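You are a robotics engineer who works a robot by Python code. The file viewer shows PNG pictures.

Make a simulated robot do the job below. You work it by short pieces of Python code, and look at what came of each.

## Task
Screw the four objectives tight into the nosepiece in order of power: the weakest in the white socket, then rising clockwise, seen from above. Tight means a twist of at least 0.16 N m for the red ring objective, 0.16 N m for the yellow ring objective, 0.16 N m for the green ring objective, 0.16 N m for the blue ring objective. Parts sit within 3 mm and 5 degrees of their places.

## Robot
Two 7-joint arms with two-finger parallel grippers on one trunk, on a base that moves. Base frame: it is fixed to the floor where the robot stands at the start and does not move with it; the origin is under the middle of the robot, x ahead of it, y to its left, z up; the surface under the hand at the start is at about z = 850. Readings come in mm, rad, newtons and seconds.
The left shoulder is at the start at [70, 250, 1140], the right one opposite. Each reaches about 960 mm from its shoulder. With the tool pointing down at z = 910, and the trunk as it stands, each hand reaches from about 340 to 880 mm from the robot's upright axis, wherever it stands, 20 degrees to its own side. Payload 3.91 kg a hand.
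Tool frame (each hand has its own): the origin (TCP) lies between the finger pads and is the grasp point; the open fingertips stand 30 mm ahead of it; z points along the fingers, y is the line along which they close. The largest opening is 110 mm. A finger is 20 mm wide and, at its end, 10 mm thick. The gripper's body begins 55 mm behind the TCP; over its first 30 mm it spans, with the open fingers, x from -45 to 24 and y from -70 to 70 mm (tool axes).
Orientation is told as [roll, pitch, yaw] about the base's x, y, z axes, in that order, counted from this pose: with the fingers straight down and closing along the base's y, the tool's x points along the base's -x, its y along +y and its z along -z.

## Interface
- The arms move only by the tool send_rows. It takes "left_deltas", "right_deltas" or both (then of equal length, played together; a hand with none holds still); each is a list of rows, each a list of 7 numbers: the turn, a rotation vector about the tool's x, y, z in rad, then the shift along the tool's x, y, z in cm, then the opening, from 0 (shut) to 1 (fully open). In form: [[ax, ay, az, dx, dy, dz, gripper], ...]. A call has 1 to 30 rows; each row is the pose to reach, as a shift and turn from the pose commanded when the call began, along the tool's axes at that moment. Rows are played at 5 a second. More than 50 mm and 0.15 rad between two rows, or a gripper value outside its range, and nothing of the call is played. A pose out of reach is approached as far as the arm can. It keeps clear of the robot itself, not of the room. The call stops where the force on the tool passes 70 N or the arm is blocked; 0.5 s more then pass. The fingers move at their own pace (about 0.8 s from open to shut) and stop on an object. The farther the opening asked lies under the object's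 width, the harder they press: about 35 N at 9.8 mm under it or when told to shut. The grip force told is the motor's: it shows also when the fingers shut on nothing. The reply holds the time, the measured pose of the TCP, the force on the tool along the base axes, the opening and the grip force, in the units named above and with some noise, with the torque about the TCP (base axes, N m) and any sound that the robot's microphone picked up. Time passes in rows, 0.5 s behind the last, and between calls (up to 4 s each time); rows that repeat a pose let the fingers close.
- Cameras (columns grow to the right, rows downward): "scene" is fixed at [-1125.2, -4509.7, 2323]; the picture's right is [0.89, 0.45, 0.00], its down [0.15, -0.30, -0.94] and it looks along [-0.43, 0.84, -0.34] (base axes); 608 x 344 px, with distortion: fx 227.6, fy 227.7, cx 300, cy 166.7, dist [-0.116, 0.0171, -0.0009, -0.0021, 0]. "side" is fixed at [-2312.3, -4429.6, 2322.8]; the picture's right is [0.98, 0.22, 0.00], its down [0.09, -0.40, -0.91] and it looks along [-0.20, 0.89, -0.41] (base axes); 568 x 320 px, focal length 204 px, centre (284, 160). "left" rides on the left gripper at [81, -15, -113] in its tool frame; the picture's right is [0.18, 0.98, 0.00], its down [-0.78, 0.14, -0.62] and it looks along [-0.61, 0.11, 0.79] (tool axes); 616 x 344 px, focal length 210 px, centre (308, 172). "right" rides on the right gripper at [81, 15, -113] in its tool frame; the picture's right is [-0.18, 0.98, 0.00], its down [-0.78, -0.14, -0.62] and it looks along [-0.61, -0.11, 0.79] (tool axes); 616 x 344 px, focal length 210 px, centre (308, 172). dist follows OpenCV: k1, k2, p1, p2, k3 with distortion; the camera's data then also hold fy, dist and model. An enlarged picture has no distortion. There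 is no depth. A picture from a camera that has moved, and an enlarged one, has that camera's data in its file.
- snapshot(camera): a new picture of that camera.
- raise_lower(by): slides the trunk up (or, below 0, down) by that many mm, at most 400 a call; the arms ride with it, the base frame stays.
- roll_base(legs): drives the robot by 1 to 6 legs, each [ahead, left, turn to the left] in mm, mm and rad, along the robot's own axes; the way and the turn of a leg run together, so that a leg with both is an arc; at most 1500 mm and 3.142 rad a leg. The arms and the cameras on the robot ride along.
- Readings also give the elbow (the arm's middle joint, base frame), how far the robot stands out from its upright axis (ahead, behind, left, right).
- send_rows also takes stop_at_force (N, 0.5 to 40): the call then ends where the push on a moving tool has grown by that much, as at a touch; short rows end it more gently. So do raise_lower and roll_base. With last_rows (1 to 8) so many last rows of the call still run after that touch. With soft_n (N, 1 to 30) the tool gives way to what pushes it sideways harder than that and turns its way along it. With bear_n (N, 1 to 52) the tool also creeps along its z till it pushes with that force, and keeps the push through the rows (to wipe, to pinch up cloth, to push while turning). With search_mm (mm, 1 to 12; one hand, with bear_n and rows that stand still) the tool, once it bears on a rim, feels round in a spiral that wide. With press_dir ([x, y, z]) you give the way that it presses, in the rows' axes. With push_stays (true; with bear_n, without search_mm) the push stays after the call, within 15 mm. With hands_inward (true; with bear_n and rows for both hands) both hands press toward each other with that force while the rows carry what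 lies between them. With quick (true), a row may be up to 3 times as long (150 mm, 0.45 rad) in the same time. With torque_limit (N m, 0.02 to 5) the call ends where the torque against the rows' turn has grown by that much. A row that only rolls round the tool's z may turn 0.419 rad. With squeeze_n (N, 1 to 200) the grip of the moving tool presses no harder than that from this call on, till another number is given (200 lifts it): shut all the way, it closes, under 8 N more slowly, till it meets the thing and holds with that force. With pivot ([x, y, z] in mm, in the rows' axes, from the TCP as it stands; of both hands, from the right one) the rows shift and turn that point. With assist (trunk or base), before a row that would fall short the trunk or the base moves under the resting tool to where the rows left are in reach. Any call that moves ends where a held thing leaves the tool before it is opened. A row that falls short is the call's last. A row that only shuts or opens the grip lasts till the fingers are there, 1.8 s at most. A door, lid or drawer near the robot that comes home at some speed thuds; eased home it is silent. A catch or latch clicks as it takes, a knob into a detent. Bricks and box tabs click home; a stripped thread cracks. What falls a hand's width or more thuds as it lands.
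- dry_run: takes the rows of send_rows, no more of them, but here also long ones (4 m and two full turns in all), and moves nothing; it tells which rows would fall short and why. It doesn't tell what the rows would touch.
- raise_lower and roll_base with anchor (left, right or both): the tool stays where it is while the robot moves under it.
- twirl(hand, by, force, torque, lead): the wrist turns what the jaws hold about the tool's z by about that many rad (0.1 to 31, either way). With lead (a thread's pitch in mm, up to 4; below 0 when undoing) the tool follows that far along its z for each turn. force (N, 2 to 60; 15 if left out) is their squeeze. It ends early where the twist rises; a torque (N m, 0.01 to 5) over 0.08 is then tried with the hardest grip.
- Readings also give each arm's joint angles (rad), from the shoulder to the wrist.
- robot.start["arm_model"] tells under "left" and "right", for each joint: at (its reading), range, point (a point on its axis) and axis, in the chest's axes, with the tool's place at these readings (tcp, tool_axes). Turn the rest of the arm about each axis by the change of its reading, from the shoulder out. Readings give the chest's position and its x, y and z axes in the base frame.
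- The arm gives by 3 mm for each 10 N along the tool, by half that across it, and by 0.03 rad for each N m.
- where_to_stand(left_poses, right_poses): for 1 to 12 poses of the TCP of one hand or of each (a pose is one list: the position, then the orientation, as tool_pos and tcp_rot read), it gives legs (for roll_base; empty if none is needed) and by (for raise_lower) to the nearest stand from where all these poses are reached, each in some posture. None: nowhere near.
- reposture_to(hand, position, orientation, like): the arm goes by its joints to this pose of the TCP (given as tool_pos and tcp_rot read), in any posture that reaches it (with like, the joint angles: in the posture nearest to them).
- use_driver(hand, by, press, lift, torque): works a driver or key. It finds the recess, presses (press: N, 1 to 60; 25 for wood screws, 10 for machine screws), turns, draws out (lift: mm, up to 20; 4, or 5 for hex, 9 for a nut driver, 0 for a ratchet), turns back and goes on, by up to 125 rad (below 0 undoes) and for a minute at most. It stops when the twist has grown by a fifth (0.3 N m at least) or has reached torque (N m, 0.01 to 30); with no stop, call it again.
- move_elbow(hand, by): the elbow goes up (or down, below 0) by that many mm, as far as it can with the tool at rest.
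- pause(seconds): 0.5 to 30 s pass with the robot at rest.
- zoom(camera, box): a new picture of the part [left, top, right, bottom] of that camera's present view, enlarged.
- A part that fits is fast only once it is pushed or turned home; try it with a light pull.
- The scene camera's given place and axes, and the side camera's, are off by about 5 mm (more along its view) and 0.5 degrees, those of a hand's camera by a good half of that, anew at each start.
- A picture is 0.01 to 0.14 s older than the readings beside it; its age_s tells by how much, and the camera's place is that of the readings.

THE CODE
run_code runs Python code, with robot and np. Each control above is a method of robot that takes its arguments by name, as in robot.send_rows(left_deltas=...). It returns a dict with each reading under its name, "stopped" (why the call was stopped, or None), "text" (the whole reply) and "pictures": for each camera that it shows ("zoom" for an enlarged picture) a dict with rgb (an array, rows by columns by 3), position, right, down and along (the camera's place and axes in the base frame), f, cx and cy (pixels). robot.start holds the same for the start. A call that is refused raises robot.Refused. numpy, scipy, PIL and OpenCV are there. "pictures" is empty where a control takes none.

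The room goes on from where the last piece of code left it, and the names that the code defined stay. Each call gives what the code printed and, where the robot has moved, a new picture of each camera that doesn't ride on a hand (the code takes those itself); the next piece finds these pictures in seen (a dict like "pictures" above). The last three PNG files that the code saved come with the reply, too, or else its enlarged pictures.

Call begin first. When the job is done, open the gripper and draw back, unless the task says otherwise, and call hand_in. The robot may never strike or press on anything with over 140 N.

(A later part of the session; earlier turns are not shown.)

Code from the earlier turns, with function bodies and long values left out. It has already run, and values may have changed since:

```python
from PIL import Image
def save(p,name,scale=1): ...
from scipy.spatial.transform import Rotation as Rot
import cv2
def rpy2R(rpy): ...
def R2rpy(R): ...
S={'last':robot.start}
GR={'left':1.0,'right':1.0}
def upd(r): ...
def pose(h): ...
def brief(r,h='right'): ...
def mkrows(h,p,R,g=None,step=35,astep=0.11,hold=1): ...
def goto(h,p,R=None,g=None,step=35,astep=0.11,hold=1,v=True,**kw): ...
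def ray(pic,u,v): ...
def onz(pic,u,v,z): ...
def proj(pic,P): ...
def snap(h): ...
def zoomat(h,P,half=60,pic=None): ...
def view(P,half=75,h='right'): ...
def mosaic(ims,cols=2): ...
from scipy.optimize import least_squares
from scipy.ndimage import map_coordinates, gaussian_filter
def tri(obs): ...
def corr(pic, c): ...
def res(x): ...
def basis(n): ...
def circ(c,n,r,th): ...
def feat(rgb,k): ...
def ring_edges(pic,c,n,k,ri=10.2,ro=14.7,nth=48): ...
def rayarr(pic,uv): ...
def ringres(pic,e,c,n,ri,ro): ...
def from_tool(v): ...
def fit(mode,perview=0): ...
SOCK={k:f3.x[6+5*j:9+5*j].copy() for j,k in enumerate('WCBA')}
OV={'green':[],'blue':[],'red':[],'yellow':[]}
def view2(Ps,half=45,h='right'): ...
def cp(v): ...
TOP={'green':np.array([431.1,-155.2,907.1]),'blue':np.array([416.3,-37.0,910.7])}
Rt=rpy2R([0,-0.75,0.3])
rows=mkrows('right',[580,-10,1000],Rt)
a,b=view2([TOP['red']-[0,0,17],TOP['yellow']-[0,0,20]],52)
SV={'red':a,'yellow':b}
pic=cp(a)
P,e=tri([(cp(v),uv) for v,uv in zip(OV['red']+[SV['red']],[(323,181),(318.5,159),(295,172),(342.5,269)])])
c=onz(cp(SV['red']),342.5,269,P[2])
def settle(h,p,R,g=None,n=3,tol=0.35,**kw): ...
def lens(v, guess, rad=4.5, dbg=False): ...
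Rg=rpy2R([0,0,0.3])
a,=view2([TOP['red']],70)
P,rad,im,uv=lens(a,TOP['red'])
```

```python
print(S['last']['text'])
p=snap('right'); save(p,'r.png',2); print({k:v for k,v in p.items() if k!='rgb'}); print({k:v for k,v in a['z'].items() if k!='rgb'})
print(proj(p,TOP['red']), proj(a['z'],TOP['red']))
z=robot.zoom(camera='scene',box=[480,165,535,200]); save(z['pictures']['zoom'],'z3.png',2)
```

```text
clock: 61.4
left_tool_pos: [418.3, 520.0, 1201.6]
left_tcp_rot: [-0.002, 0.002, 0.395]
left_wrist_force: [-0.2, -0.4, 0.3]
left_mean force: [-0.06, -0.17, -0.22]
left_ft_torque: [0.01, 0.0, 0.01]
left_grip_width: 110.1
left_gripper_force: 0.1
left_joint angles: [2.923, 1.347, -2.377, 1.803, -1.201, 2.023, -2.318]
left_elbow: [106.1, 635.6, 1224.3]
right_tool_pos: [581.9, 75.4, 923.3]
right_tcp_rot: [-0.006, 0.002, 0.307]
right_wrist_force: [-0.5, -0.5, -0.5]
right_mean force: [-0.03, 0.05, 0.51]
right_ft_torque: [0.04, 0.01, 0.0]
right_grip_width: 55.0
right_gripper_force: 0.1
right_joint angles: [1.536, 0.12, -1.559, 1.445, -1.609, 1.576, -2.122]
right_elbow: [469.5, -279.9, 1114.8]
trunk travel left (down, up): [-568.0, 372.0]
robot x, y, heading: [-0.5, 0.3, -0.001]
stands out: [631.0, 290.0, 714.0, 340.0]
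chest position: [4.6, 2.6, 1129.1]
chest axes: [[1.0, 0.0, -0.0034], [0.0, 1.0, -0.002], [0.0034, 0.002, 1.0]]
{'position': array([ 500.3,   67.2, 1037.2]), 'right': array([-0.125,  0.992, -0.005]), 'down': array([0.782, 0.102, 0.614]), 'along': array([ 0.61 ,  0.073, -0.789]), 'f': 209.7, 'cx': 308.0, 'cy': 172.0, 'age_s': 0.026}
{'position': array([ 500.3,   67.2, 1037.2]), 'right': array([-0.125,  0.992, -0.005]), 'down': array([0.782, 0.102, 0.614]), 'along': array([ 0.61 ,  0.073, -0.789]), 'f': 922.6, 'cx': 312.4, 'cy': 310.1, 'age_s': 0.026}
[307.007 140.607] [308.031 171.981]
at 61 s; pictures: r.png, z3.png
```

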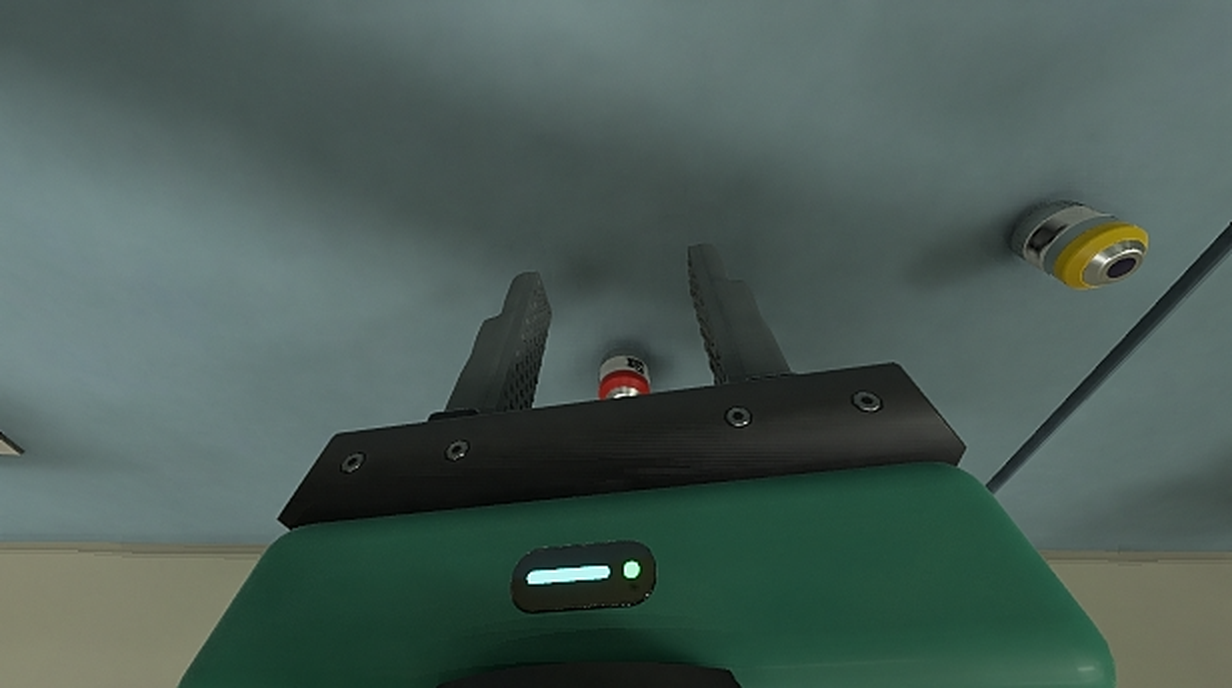

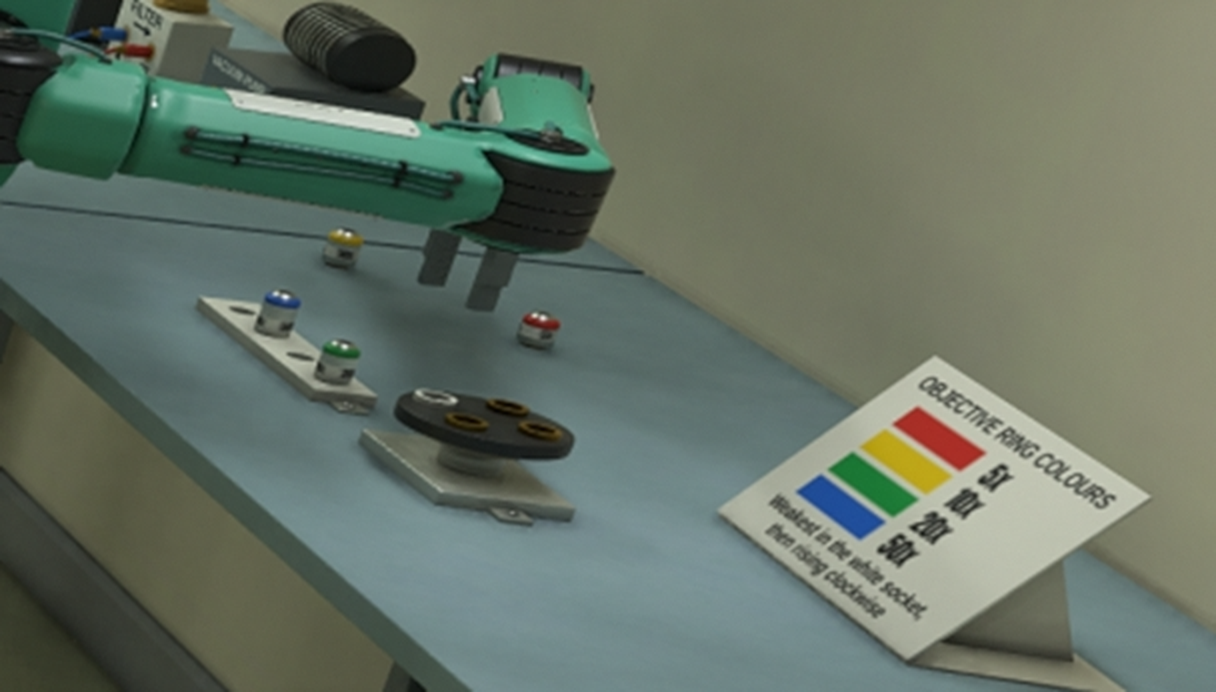

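```python
print(onz(p,312,199,885.5))
goto('right',[585,76,980],Rg)
Pn=onz(p,312,200,885.5)
OV['red']=[]; ims=[]
for (x,y,z_,yaw) in [(Pn[0],Pn[1],970,-0.9),(Pn[0],Pn[1],970,0.3)]:
    goto('right',[x,y,z_],rpy2R([0,0,yaw]))
    a,=view2([Pn],60); OV['red'].append(a)
    P,rad,im,uv=lens(a,Pn); a['uv']=uv; print(P,rad,uv); ims.append(im)
print(tri([(cp(v),v['uv']) for v in OV['red']]))
Image.fromarray(mosaic(ims)).save('m.png'); save(a['pic'],'r.png',2)
```

```text
[651.69   89.599 885.5  ]
t=62.5 stop: None pos [586.0, 78.6, 980.1] rot [0.005, -0.002, 0.297] F [0.6, -0.9, 0.6] T [0.0, 0.0, 0.01] w 55.0 gf 0.1
t=65.1 stop: None pos [653.8, 87.4, 969.4] rot [0.001, 0.001, -0.905] F [-0.5, 0.3, 0.3] T [0.03, 0.03, -0.02] w 55.0 gf 0.1
[658.932  89.778 885.5  ] 3.3753354727590548 [330.425 167.036]
t=68.3 stop: None pos [653.3, 90.3, 970.4] rot [-0.005, 0.004, 0.305] F [0.9, 0.0, 0.1] T [0.02, 0.0, -0.02] w 55.0 gf 0.0
[658.655  90.578 885.5  ] 3.7429383797801963 [311.529 179.905]
(array([658.39 ,  90.392, 886.786]), [array([-0.8, -1.4]), array([-0.8,  1.3])])
at 69 s; pictures: scene, side, m.png, r.png
```

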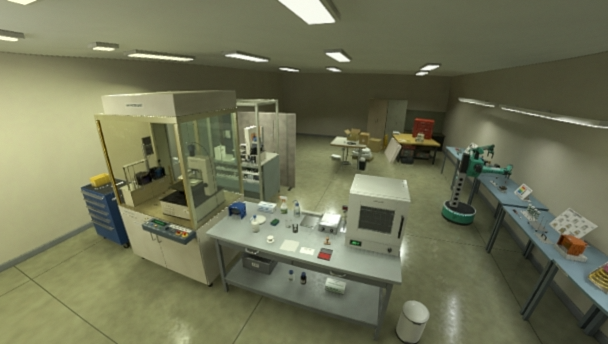

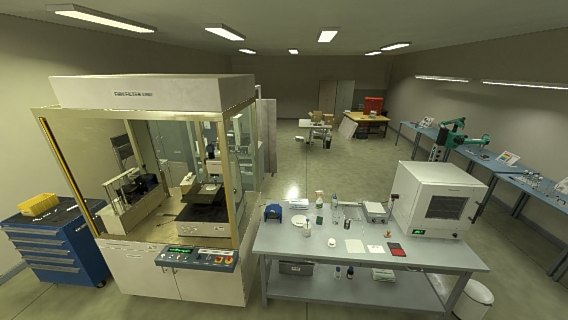

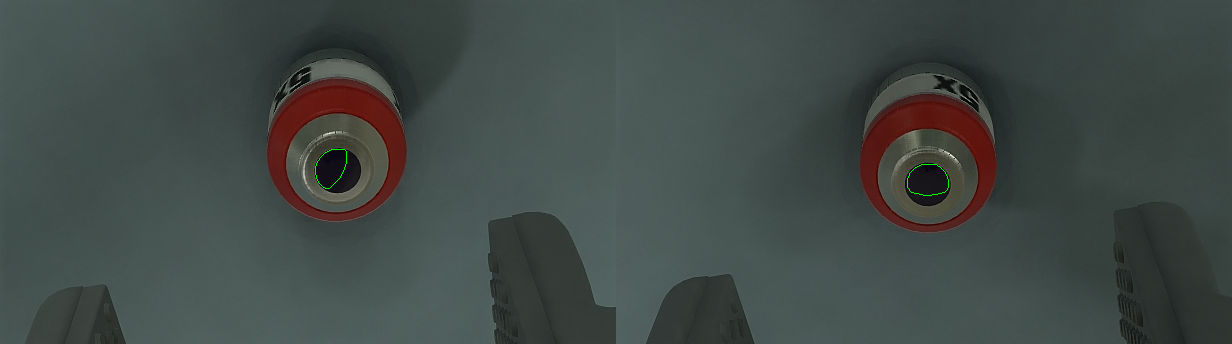

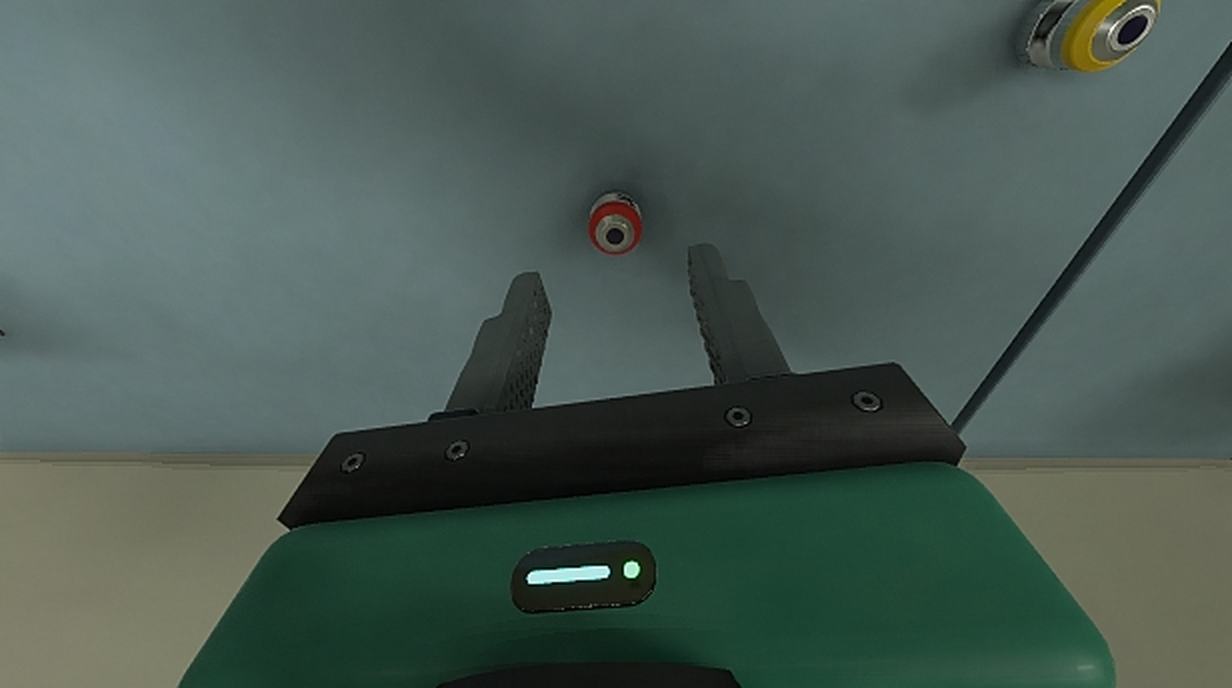

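```python
def cmask(rgb,col):
    a=rgb.astype(float); R_,G_,B_=a[...,0],a[...,1],a[...,2]; s_=a.sum(2)+20
    f={'red':(R_-G_)/s_,'yellow':(np.minimum(R_,G_*1.3)-B_)/s_-0.08,'green':(G_-np.maximum(R_,B_))/s_*1.6,'blue':(B_-np.maximum(R_,G_))/s_*1.5}[col]
    return gaussian_filter(f,0.6)
def fitcirc(xy):
    A=np.c_[2*xy,np.ones(len(xy))]; b=(xy**2).sum(1); w=np.ones(len(xy),bool)
    for _ in range(4):
        q=np.linalg.lstsq(A[w],b[w],rcond=None)[0]; c=q[:2]; r=np.sqrt(q[2]+c@c); e=np.linalg.norm(xy-c,axis=1)-r; w=abs(e)<max(0.12,2*np.median(abs(e)))
    return c,r,np.median(abs(e))
def ringpts(v,guess,col):
    pic=cp(v); F=cmask(pic['rgb'],col); zc=guess[2]-3.3
    m=(F>0.14).astype(np.uint8); n,lab,st,_=cv2.connectedComponentsWithStats(m); 
    u0=proj(pic,guess)
    i=1+np.argmax(st[1:,4]); pts=np.argwhere(lab==i)[:,::-1].astype(np.int32)
    hull=cv2.convexHull(pts); hm=np.zeros_like(m); cv2.fillConvexPoly(hm,hull,1)
    hole=((hm>0)&(lab!=i)).astype(np.uint8); hole=cv2.morphologyEx(hole,cv2.MORPH_OPEN,np.ones((5,5),np.uint8))
    cs,_=cv2.findContours(hole,cv2.RETR_EXTERNAL,cv2.CHAIN_APPROX_NONE); c=max(cs,key=cv2.contourArea)[:,0].astype(float)
    near=cv2.dilate((lab==i).astype(np.uint8),np.ones((5,5),np.uint8))
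    c=c[near[c[:,1].astype(int),c[:,0].astype(int)]>0]
    return c
def ringloc(v,guess,col,rtrue=None):
    pic=cp(v); c=ringpts(v,guess,col); zc=guess[2]-3.3
    d=rayarr(pic,c); o=pic['position']; P=o+d*((zc-o[2])/d[:,2])[:,None]
    cc,r,e=fitcirc(P[:,:2]); P=np.r_[cc,zc]
    im=pic['rgb'].copy()
    for q in proj(pic,circ(P,[0,0,1],r,np.linspace(0,2*np.pi,40))): cv2.circle(im,(int(round(q[0])),int(round(q[1]))),0,(255,255,255),-1)
    return P+[0,0,3.3],r,e,im
TOP['red']=np.array([659,90,885.5])
for col in TOP:
    for v in OV[col]:
        P,r_,e,im=ringloc(v,TOP[col],col); print(col,P,round(r_,2),round(e,2))
T=np.array([659,90,960.])
for i in range(5):
    r=goto('right',T,Rg,hold=2)
for i in range(2):
    r=upd(robot.send_rows(right_deltas=[[0,0,0,0,0,0,0.5]]*3)); brief(r)
for i in range(4):
    r=upd(robot.send_rows(right_deltas=[[0,0,0,0.05,0,0,0.5]]*3)); brief(r)
```

```text
green [ 431.193 -155.321  907.1  ] 9.64 0.05
green [ 430.692 -154.962  907.1  ] 9.62 0.04
green [ 431.351 -155.482  907.1  ] 9.58 0.07
blue [416.364 -37.002 910.7  ] 9.76 0.03
blue [415.965 -36.937 910.7  ] 9.73 0.04
blue [416.696 -36.895 910.7  ] 9.69 0.04
red [660.425  89.742 885.5  ] 9.75 0.04
red [659.557  90.613 885.5  ] 9.73 0.04
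yellow [553.641 268.13  892.036] 9.69 0.04
yellow [552.853 268.119 892.036] 9.69 0.04
yellow [553.029 268.793 892.036] 9.71 0.07
t=69.6 stop: None pos [658.9, 89.4, 959.3] rot [0.004, -0.004, 0.301] F [-1.0, 0.0, 0.2] T [-0.02, -0.01, -0.03] w 55.0 gf 0.1
t=70.4 stop: None pos [659.1, 90.6, 961.3] rot [0.002, 0.006, 0.302] F [-0.1, 0.1, 1.4] T [0.0, 0.02, -0.03] w 55.0 gf 0.1
t=71.0 stop: None pos [659.4, 90.9, 958.9] rot [-0.003, -0.002, 0.302] F [0.6, -0.8, -0.6] T [0.0, -0.02, 0.0] w 55.0 gf 0.0
t=71.7 stop: None pos [656.5, 89.6, 960.2] rot [-0.003, 0.0, 0.297] F [-0.4, -0.1, 0.8] T [0.02, 0.02, 0.02] w 55.0 gf 0.1
t=72.4 stop: None pos [660.4, 89.5, 960.6] rot [-0.003, 0.0, 0.297] F [0.8, -0.3, 0.3] T [-0.01, 0.01, 0.01] w 55.0 gf 0.1
t=73.1 stop: None pos [660.4, 89.5, 960.6] rot [-0.003, 0.0, 0.297] F [1.2, -0.9, -0.3] T [-0.01, 0.0, -0.02] w 55.0 gf 0.0
t=73.8 stop: None pos [660.4, 89.5, 960.6] rot [-0.003, 0.0, 0.297] F [0.1, 1.1, 0.0] T [-0.01, 0.0, 0.03] w 55.0 gf 0.1
t=74.5 stop: None pos [660.6, 91.2, 961.5] rot [-0.003, 0.0, 0.297] F [0.4, 0.3, 0.0] T [0.01, -0.01, 0.05] w 55.0 gf 0.1
t=75.2 stop: None pos [659.0, 88.6, 961.8] rot [-0.003, 0.0, 0.297] F [-0.2, 0.3, 0.0] T [-0.01, -0.01, 0.0] w 55.0 gf 0.0
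t=75.9 stop: None pos [659.2, 89.0, 961.4] rot [-0.003, 0.0, 0.297] F [0.2, 0.0, 0.9] T [-0.01, -0.02, -0.02] w 55.0 gf 0.1
t=76.6 stop: None pos [658.8, 89.6, 961.0] rot [-0.003, 0.0, 0.297] F [0.3, -0.4, -1.0] T [0.02, -0.05, 0.03] w 55.0 gf 0.1
at 77 s; pictures: scene, side
```

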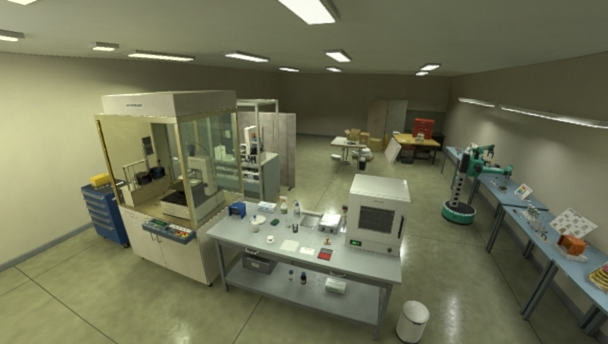

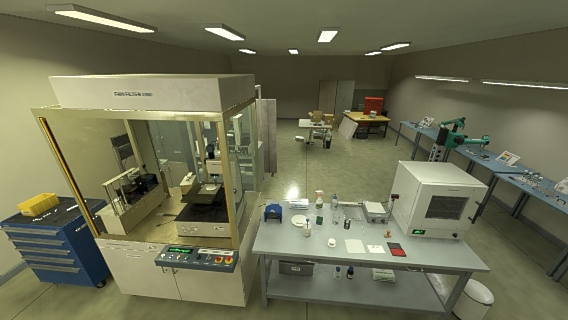

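```python
def rel(v,guess,col):
    P,r_,e,im=ringloc(v,guess,col); p,R=v['pose']; return R.T@(P-p),r_,P
for i in range(7):
    dx=0.05 if i%2 else -0.05
    r=upd(robot.send_rows(right_deltas=[[0,0,0,dx,0,0,0.5]]*3))
    a,=view2([TOP['red']],60)
    pic=cp(a); c=ringpts(a,TOP['red'],'red'); z=a['z']
    # direction of ring centroid in raw camera px
    el=cv2.fitEllipse(c.astype(np.float32)); uvn=(np.array(el[0])-[z['cx'],z['cy']])/z['f']
    print(dx,a['pose'][0],z['position'],uvn*205,np.array(el[1])/z['f']*205)
```

```text
-0.05 [659.3  88.7 962.6] [ 576.2   79.4 1074.2] [  1.759 -56.006] [19.027 19.895]
0.05 [659.6  88.1 962. ] [ 576.5   78.5 1074.1] [  2.544 -55.697] [19.01 19.9 ]
-0.05 [659.6  88.1 962. ] [ 576.5   78.5 1074.1] [  2.508 -55.706] [19.017 19.904]
0.05 [659.6  88.1 962. ] [ 576.5   78.5 1074.1] [  2.517 -55.701] [19.012 19.9  ]
-0.05 [659.6  88.1 962. ] [ 576.5   78.5 1074.1] [  2.504 -55.7  ] [19.019 19.898]
0.05 [659.6  88.1 962. ] [ 576.5   78.5 1074.1] [  2.508 -55.701] [19.017 19.895]
-0.05 [659.4  88.8 961.2] [ 577.4   79.4 1073.5] [  1.936 -55.956] [19.059 19.899]
at 85 s; pictures: scene, side, 167_zoom.png, 171_zoom.png, 175_zoom.png
```

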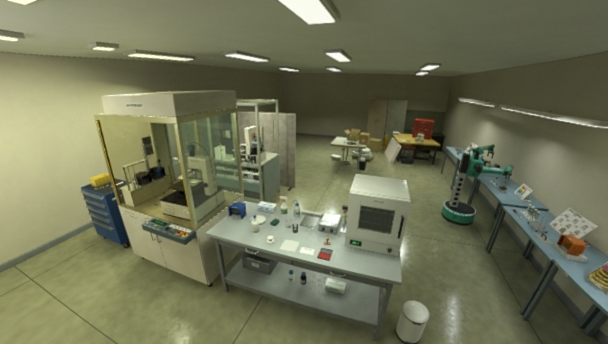

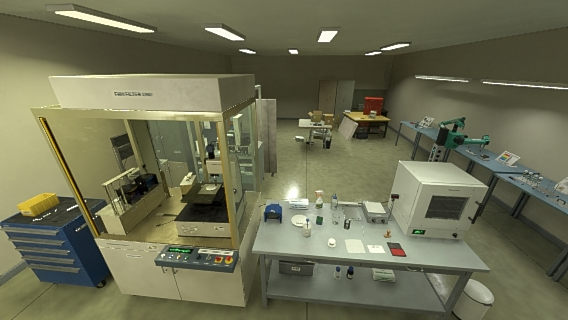

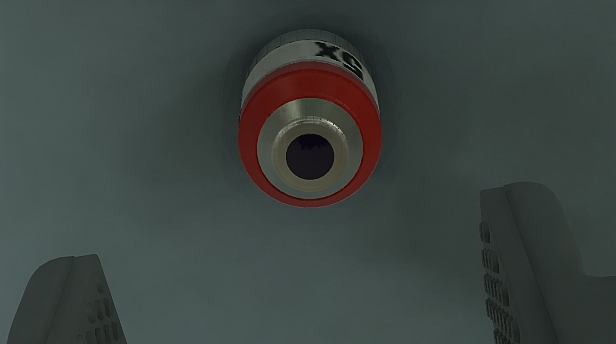

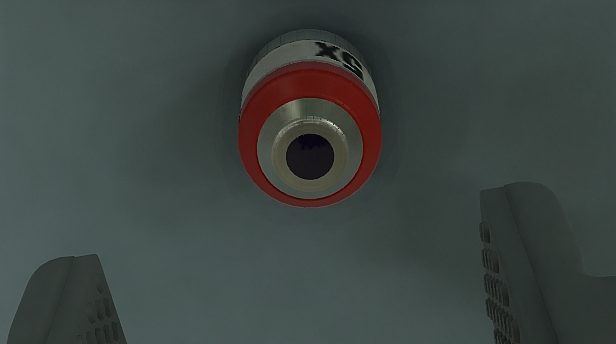

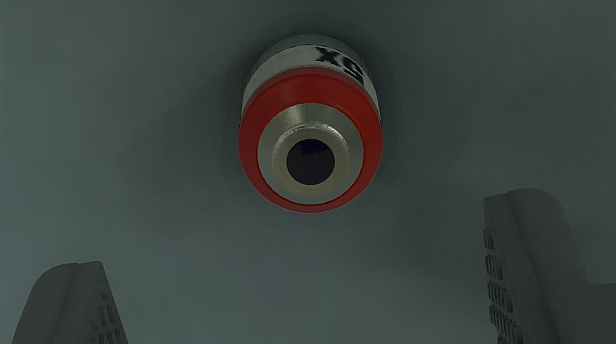

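```python
p0,Ra=pose('right')
a,=view2([p0+Ra@np.array([0,0,20])],62)
pic=cp(a); p0,Ra=a['pose']
im=cv2.resize(pic['rgb'],None,fx=2,fy=2,interpolation=cv2.INTER_CUBIC); im=np.clip(im*2.2,0,255).astype(np.uint8)
for sx in(-10,10):
    for sy in (-27.5,27.5):
        for z_ in np.arange(0,31,2):
            q=proj(pic,p0+Ra@np.array([sx,sy,z_])); cv2.circle(im,(int(q[0]*2+.5),int(q[1]*2+.5)),1,(255,0,0),-1)
Image.fromarray(im).save('z1.png')
```

```text
at 86 s; pictures: scene, side, z1.png
```

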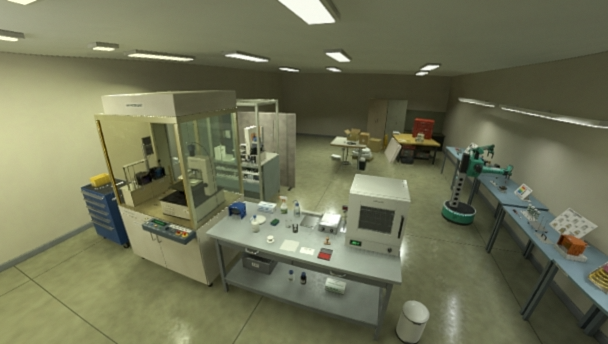

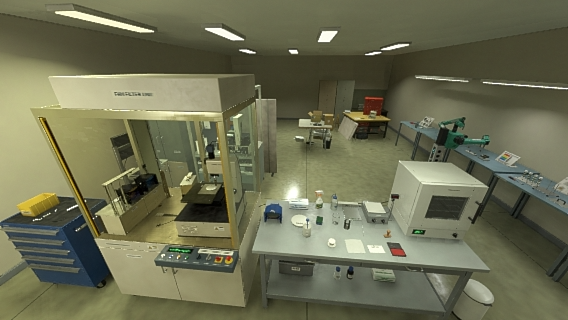

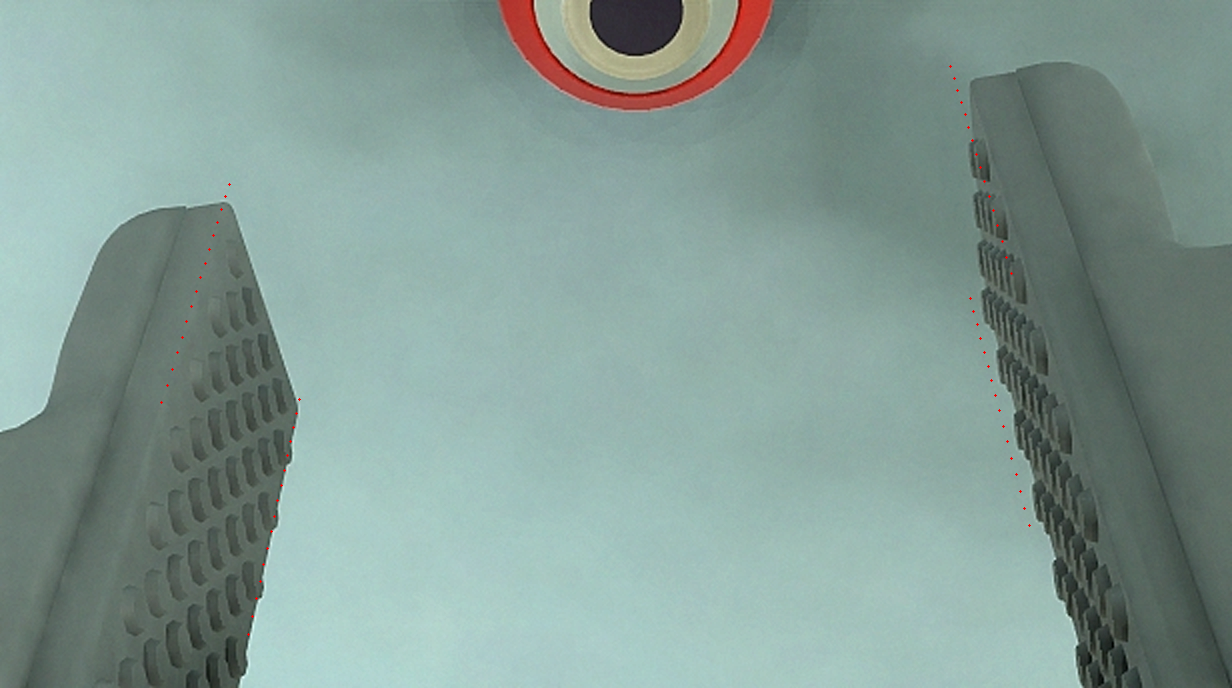

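```python
RT=9.70
def locate(col,guess,half=62):
    a,=view2([guess],half)
    P,r_,e,im=ringloc(a,guess,col)
    o=cp(a)['position']; Pz=o+(P-[0,0,3.3]-o)*RT/r_+[0,0,3.3]
    p,R=a['pose']
    print('  ',col,'at',P,'r %.2f e %.2f'%(r_,e),'size-based',Pz,'| in tool',R.T@(P-p),R.T@(Pz-p))
    return P,Pz,im,a
TOP['red']=np.array([660,90.2,885.5])
goto('right',np.r_[TOP['red'][:2],928],Rg,hold=2)
P,Pz,im1,a=locate('red',TOP['red'])
assert np.linalg.norm(P-TOP['red'])<4
goto('right',np.r_[P[:2],890],Rg,hold=2,step=12,stop_at_force=6)
P,Pz,im2,a=locate('red',TOP['red'])
Image.fromarray(mosaic([im1,im2])).save('m.png'); save(a['pic'],'r.png',2)
```

```text
t=86.3 stop: None pos [658.1, 90.5, 928.2] rot [0.003, -0.003, 0.304] F [0.1, 0.0, 0.5] T [0.01, 0.0, 0.0] w 55.0 gf 0.0
   red at [659.453  91.234 885.5  ] r 9.83 e 0.04 size-based [658.386  91.093 887.597] | in tool [-1.072  0.3   42.604] [-0.016  0.493 40.506]
t=89.1 stop: None pos [661.2, 88.7, 890.5] rot [0.004, 0.001, 0.302] F [-0.1, -0.4, -0.5] T [0.0, 0.01, 0.01] w 55.0 gf 0.0
   red at [661.428  90.338 885.5  ] r 9.87 e 0.03 size-based [660.017  90.139 887.647] | in tool [-0.71   1.476  4.905] [0.698 1.714 2.761]
at 90 s; pictures: scene, side, m.png, r.png
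```

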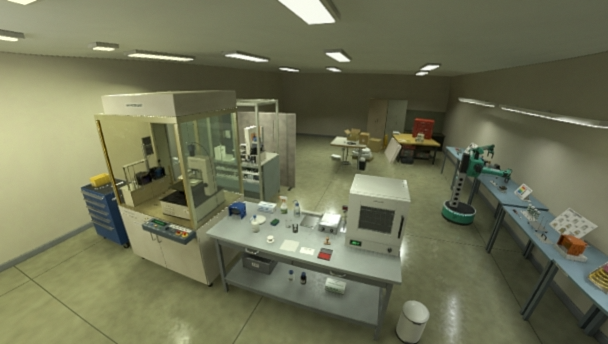

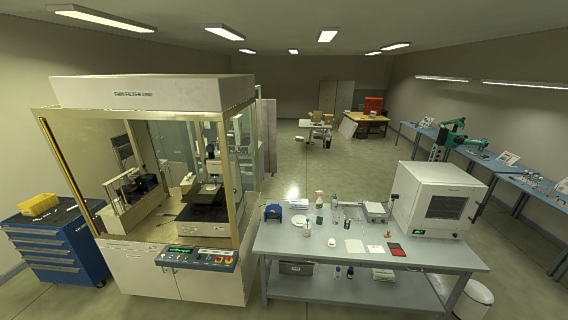

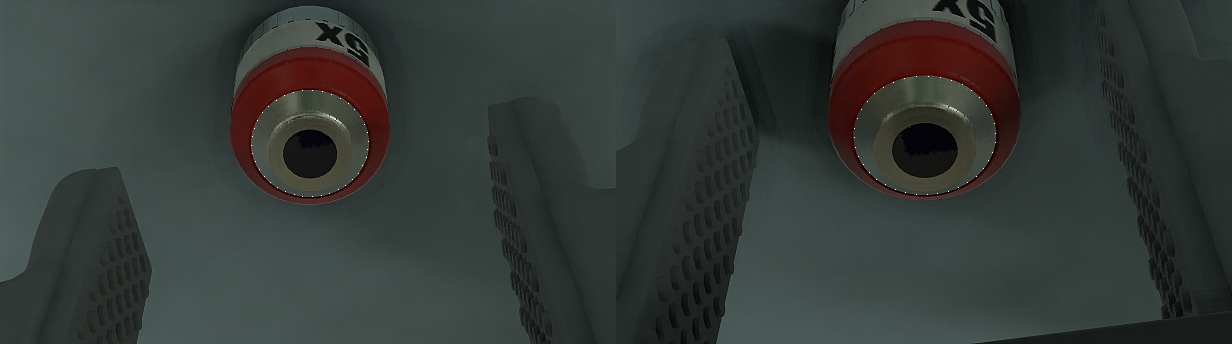

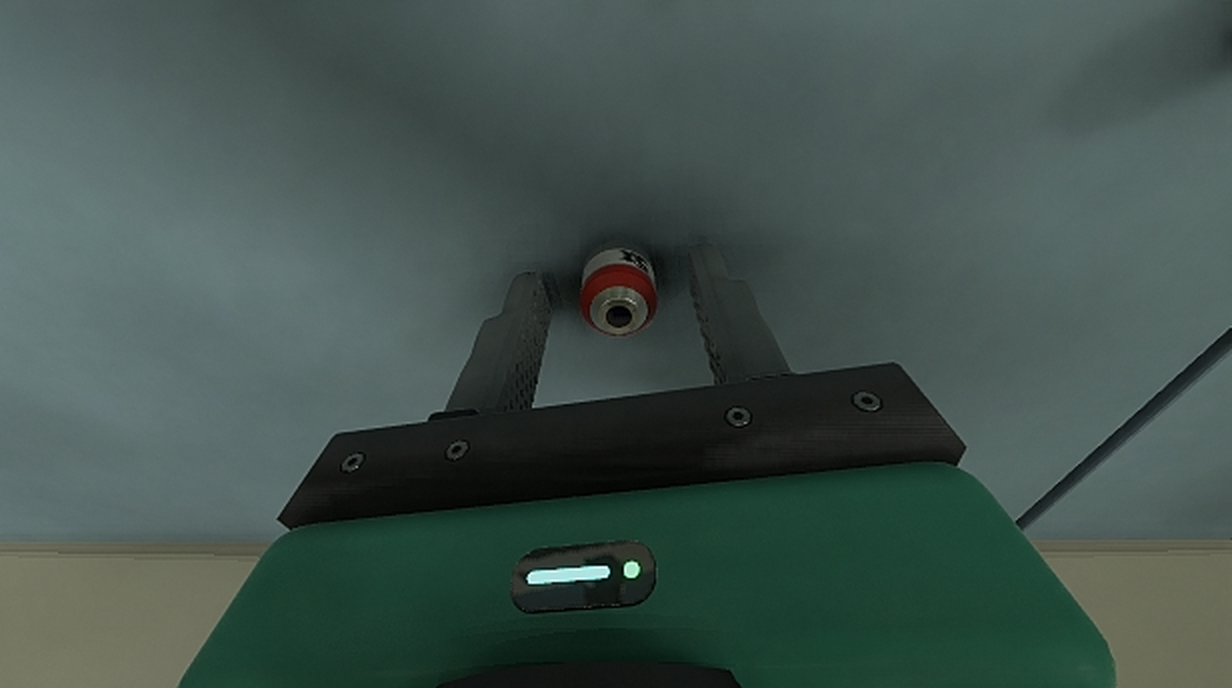

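```python
RT=9.83
def nudge(d,g=None,n=3,**kw):
    g=GR['right'] if g is None else g; GR['right']=g
    r=upd(robot.send_rows(right_deltas=[[0,0,0,float(d[0])/10,float(d[1])/10,float(d[2])/10,g]]*n,**kw)); return r
def centre(col,top,ztool,tol=0.55,n=6):
    for i in range(n):
        P,Pz,im,a=locate(col,top); p,R=a['pose']
        q=R.T@((P+Pz)/2-p)-[0,0.5,ztool]
        if np.hypot(*q[:2])<tol and abs(q[2])<1.3: break
        assert np.linalg.norm(q)<6
        if i<n-1: nudge(q*[0.8,0.8,0.6])
    print('off',q); return q,im,a
q,im,a=centre('red',TOP['red'],4.0)
r=nudge([0,0,0],g=0.32); brief(r)
r=nudge([0,0,0],g=0.0,n=8,squeeze_n=20); brief(r)
P,Pz,im2,a=locate('red',TOP['red'])
Image.fromarray(mosaic([im,im2])).save('m.png'); print(r['text'])
```

```text
red at [661.389  90.425 885.5  ] r 9.87 e 0.04 size-based [661.054  90.378 886.009] | in tool [-0.668  1.476  4.905] [-0.335  1.532  4.397]
   red at [660.274  90.706 885.5  ] r 9.77 e 0.04 size-based [660.724  90.762 884.814] | in tool [0.688 0.208 3.502] [0.241 0.124 4.186]
   red at [660.318  90.702 885.5  ] r 9.77 e 0.04 size-based [660.824  90.764 884.729] | in tool [0.743 0.22  3.502] [0.24  0.126 4.272]
   red at [660.614  91.601 885.5  ] r 9.89 e 0.04 size-based [660.155  91.54  886.196] | in tool [-0.698  0.813  4.803] [-0.241  0.894  4.107]
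   red at [660.609  91.746 885.5  ] r 9.84 e 0.03 size-based [660.557  91.739 885.58 ] | in tool [0.23  0.21  4.001] [0.282 0.22  3.921]
off [ 0.256 -0.285 -0.039]
t=95.9 stop: None pos [661.4, 91.7, 890.3] rot [0.004, 0.002, 0.302] F [0.1, -0.2, 0.8] T [0.0, 0.04, 0.04] w 34.9 gf 0.1
t=98.1 stop: None pos [661.5, 91.5, 890.2] rot [0.0, 0.005, 0.303] F [-0.1, 0.0, 0.0] T [0.01, 0.01, 0.01] w 26.2 gf 20.3
   red at [661.563  91.88  885.5  ] r 9.93 e 0.04 size-based [660.74   91.781 886.76 ] | in tool [-0.197  0.344  4.699] [0.624 0.495 3.444]
clock: 98.1
left_tool_pos: [418.3, 520.0, 1201.6]
left_tcp_rot: [-0.002, 0.002, 0.395]
left_wrist_force: [0.4, 0.2, 0.7]
left_mean force: [-0.1, 0.03, -0.06]
left_ft_torque: [-0.01, -0.01, 0.03]
left_grip_width: 110.1
left_gripper_force: 0.0
left_joint angles: [2.923, 1.347, -2.377, 1.805, -1.201, 2.023, -2.318]
left_elbow: [106.4, 637.4, 1226.1]
right_tool_pos: [661.5, 91.5, 890.2]
right_tcp_rot: [0.0, 0.005, 0.303]
right_wrist_force: [-0.1, 0.0, 0.0]
right_mean force: [-0.16, -0.07, 0.41]
right_ft_torque: [0.01, 0.01, 0.01]
right_grip_width: 26.2
right_gripper_force: 20.3
right_joint angles: [1.499, -0.002, -1.587, 1.086, -1.625, 1.524, -2.354]
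right_elbow: [468.6, -226.2, 1098.3]
right joints allow a turn about the tool's z of: [5.411, -0.524]
trunk travel left (down, up): [-568.0, 372.0]
robot x, y, heading: [-0.5, 0.3, -0.001]
stands out: [714.0, 290.0, 714.0, 307.0]
chest position: [4.6, 2.0, 1129.7]
chest axes: [[1.0, 0.0, -0.0035], [0.0, 1.0, -0.0022], [0.0035, 0.0022, 1.0]]
at 99 s; pictures: scene, side, m.png
```

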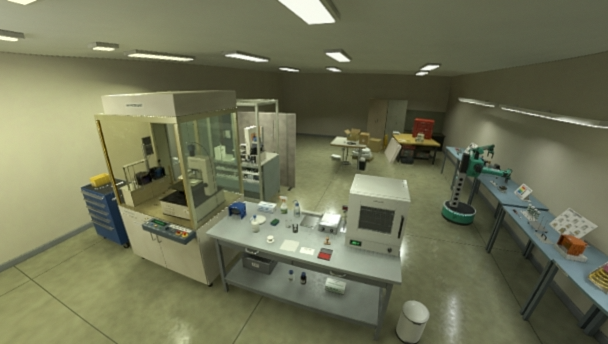

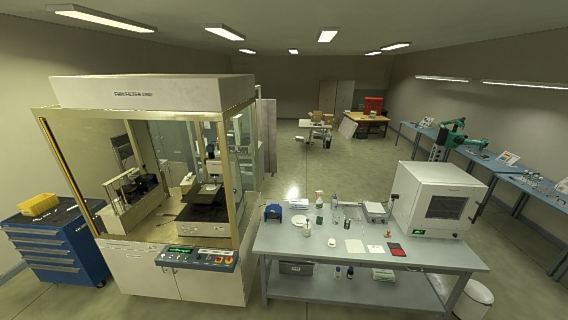

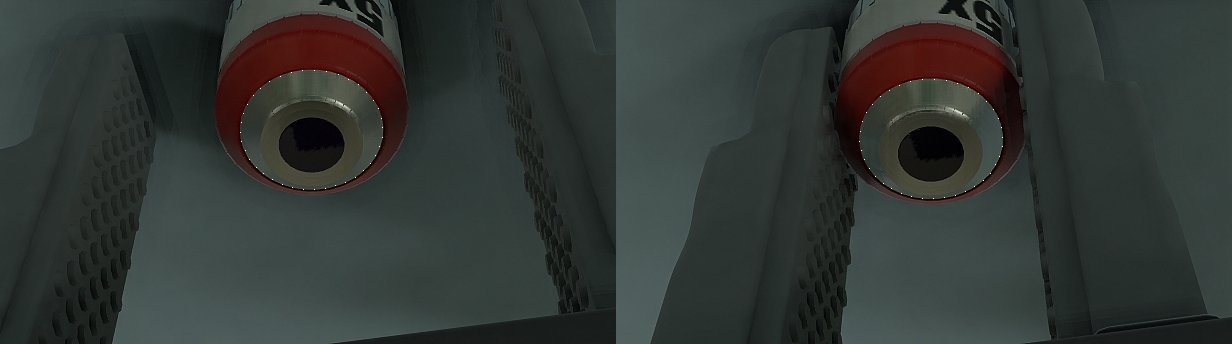

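```python
p0,Ra=pose('right')
goto('right',p0+[0,0,30],step=15)
goto('right',[640,60,1010],Rg)
Rs=rpy2R([0,0,0])
goto('right',np.r_[SOCK['W'][:2],1010],Rs)
goto('right',np.r_[SOCK['W'][:2],990],Rs,hold=2)
a,=view2([SOCK['W']+[15,-15,0]],100)
def drawsock(v,socks=None):
    pic=cp(v); im=cv2.resize(pic['rgb'],None,fx=2,fy=2,interpolation=cv2.INTER_CUBIC); im=np.clip(im*1.4,0,255).astype(np.uint8)
    for k,c in (socks or SOCK).items():
        for r_ in (10.15,14.4):
            for q in proj(pic,circ(c,[0,0,1],r_,np.linspace(0,2*np.pi,36))): cv2.circle(im,(int(q[0]*2+.5),int(q[1]*2+.5)),1,(255,0,0),-1)
    return im
Image.fromarray(drawsock(a)).save('z1.png'); save(a['pic'],'r.png',2); print(S['last']['text'])
```

```text
t=99.6 stop: None pos [658.5, 91.6, 919.5] rot [0.0, 0.005, 0.303] F [-0.4, 0.2, -1.5] T [-0.01, -0.01, 0.01] w 26.2 gf 20.2
t=100.8 stop: None pos [641.4, 62.3, 1009.5] rot [0.001, -0.001, 0.303] F [0.1, 0.5, -0.7] T [0.0, 0.0, 0.0] w 26.2 gf 20.6
t=104.0 stop: None pos [443.7, -328.6, 1006.3] rot [-0.003, -0.002, -0.008] F [0.4, -0.6, -0.6] T [-0.03, 0.02, -0.01] w 26.2 gf 20.4
t=104.7 stop: None pos [446.4, -329.5, 991.0] rot [0.006, 0.003, 0.003] F [-0.2, 0.1, -2.1] T [0.03, 0.0, 0.0] w 26.2 gf 20.4
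clock: 105.2
left_tool_pos: [418.5, 518.9, 1202.5]
left_tcp_rot: [-0.002, 0.002, 0.395]
left_wrist_force: [-0.7, -0.2, 0.0]
left_mean force: [-0.31, -0.3, -0.07]
left_ft_torque: [-0.01, -0.01, 0.01]
left_grip_width: 110.1
left_gripper_force: 0.0
left_joint angles: [2.922, 1.346, -2.379, 1.798, -1.203, 2.023, -2.323]
left_elbow: [107.2, 635.1, 1225.6]
right_tool_pos: [446.4, -329.5, 991.1]
right_tcp_rot: [0.006, 0.003, 0.002]
right_wrist_force: [-0.5, 0.7, -0.8]
right_mean force: [-0.11, 0.3, -0.62]
right_ft_torque: [0.0, 0.01, -0.03]
right_grip_width: 26.2
right_gripper_force: 20.5
right_joint angles: [1.604, 1.241, -1.442, 2.199, -1.466, 1.688, -2.178]
right_elbow: [218.3, -621.6, 1136.9]
trunk travel left (down, up): [-563.0, 377.0]
robot x, y, heading: [-0.5, 0.3, -0.001]
stands out: [501.0, 290.0, 712.0, 696.0]
chest position: [3.6, 0.9, 1128.8]
chest axes: [[1.0, 0.0, -0.0026], [0.0, 1.0, -0.0003], [0.0026, 0.0003, 1.0]]
at 105 s; pictures: scene, side, z1.png, r.png
```

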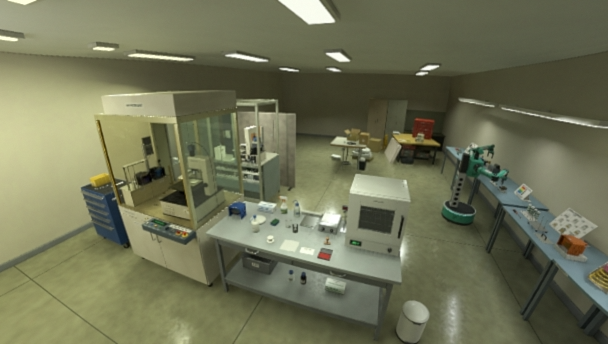

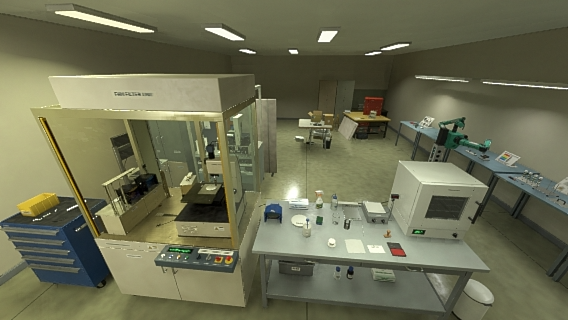

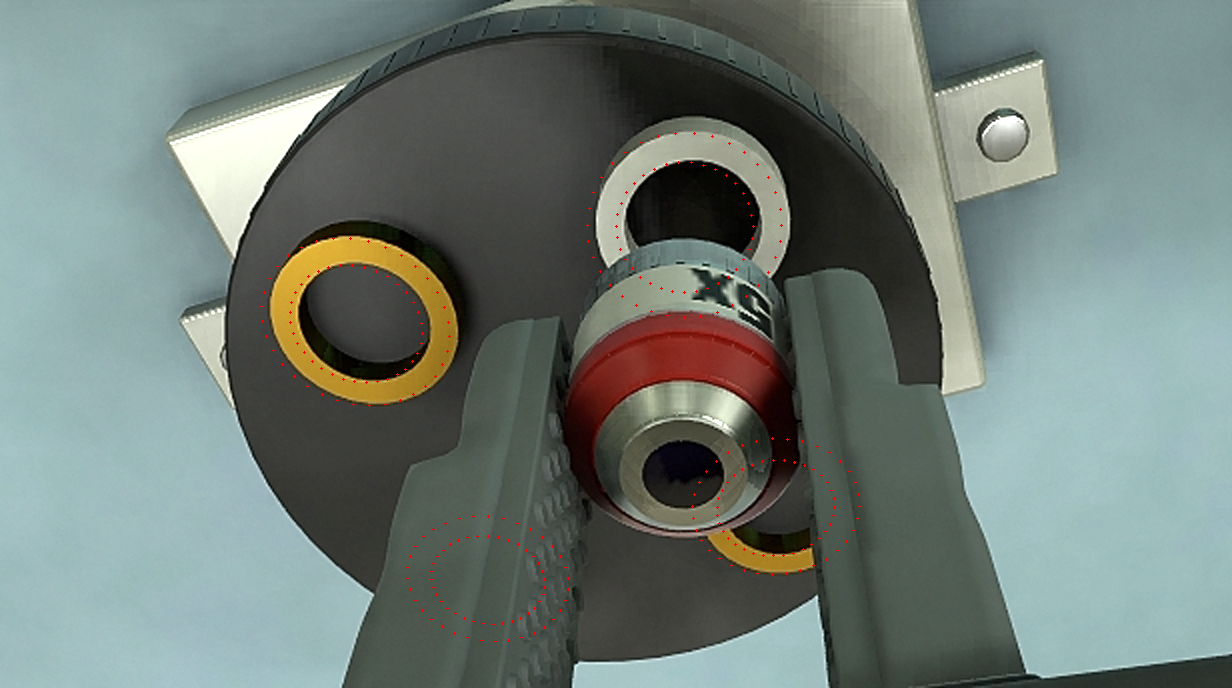

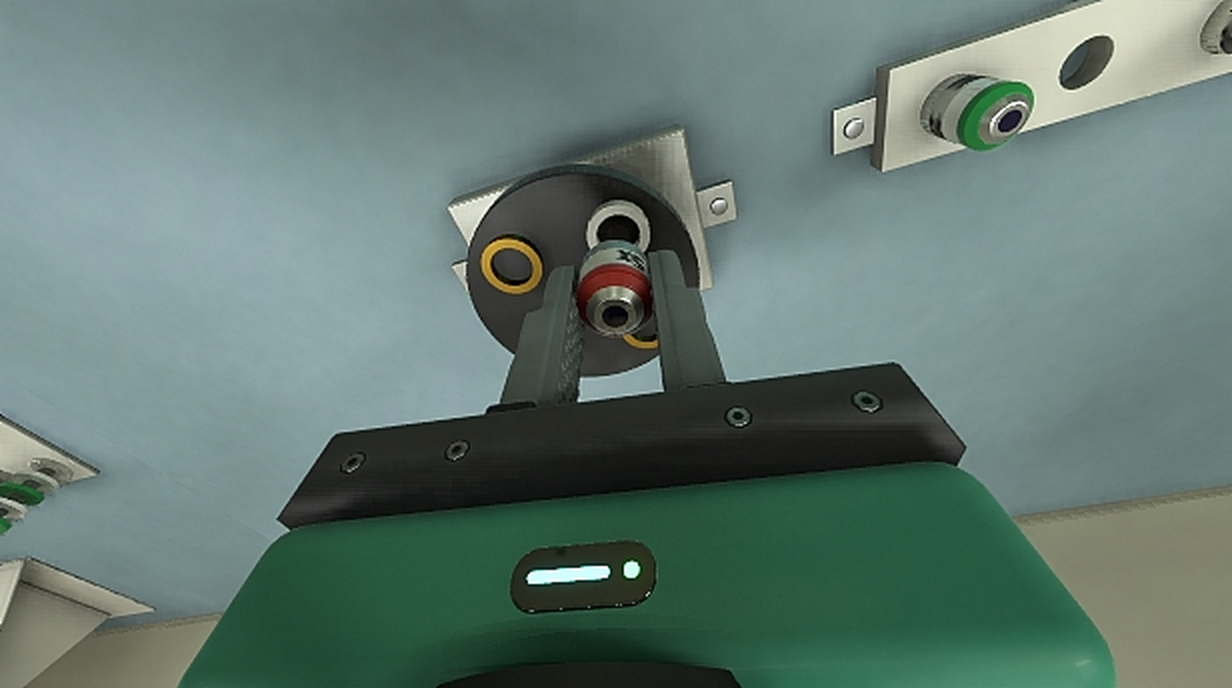

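```python
def sockloc(keys,target,half=90,show=True):
    ctr=np.mean([SOCK[k] for k in keys],0)
    a,=view2([ctr],half); pic=cp(a); d=np.zeros(3)
    for it in range(3):
        Es={k:ring_edges(pic,SOCK[k]+d,[0,0,1],k,nth=72) for k in keys}; Es={k:e for k,e in Es.items() if len(e)>6}
        def res(x): return np.r_[np.concatenate([ringres(pic,e,SOCK[k]+x,np.array([0,0,1.]),*((10.2,14.38) if k=='W' else (10.11,14.44))) for k,e in Es.items()])/0.08,x[2]/0.8*3]
        f=least_squares(res,d,loss='cauchy'); d=f.x
    p,R=a['pose']; q=R.T@(SOCK[target]+d-p)
    print('  sock shift',d,'n',{k:len(e) for k,e in Es.items()},'med %.2f'%(np.median(abs(f.fun))*0.08),'target in tool',q)
    return q,drawsock(a,{k:SOCK[k]+d for k in SOCK}),d
q,im,d=sockloc('WA','W')
goto('right',np.r_[(SOCK['W']+d)[:2],967],Rs,hold=2,step=12)
for i in range(5):
    q,im,d=sockloc('A','W',75)
    e=q-[0,0.4,43.5]
    if np.hypot(*e[:2])<0.5 or i==4: break
    nudge(e*[0.8,0.8,0.5])
Image.fromarray(im).save('z1.png'); brief(S['last'])
```

```text
sock shift [-0.044  1.279 -0.444] n {'W': 35, 'A': 144} med 0.04 target in tool [ 0.688  1.704 68.317]
t=107.0 stop: None pos [444.9, -328.5, 968.3] rot [-0.004, -0.001, 0.001] F [-0.3, 0.3, -1.0] T [-0.04, -0.02, 0.03] w 26.2 gf 20.8
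  sock shift [-0.238  0.663 -0.035] n {'A': 144} med 0.04 target in tool [-0.264  0.777 45.292]
t=107.5 stop: None pos [445.0, -328.5, 968.5] rot [-0.004, -0.001, 0.001] F [0.2, 0.7, -1.0] T [0.01, 0.02, 0.03] w 26.2 gf 20.2
at 108 s; pictures: scene, side, z1.png
```

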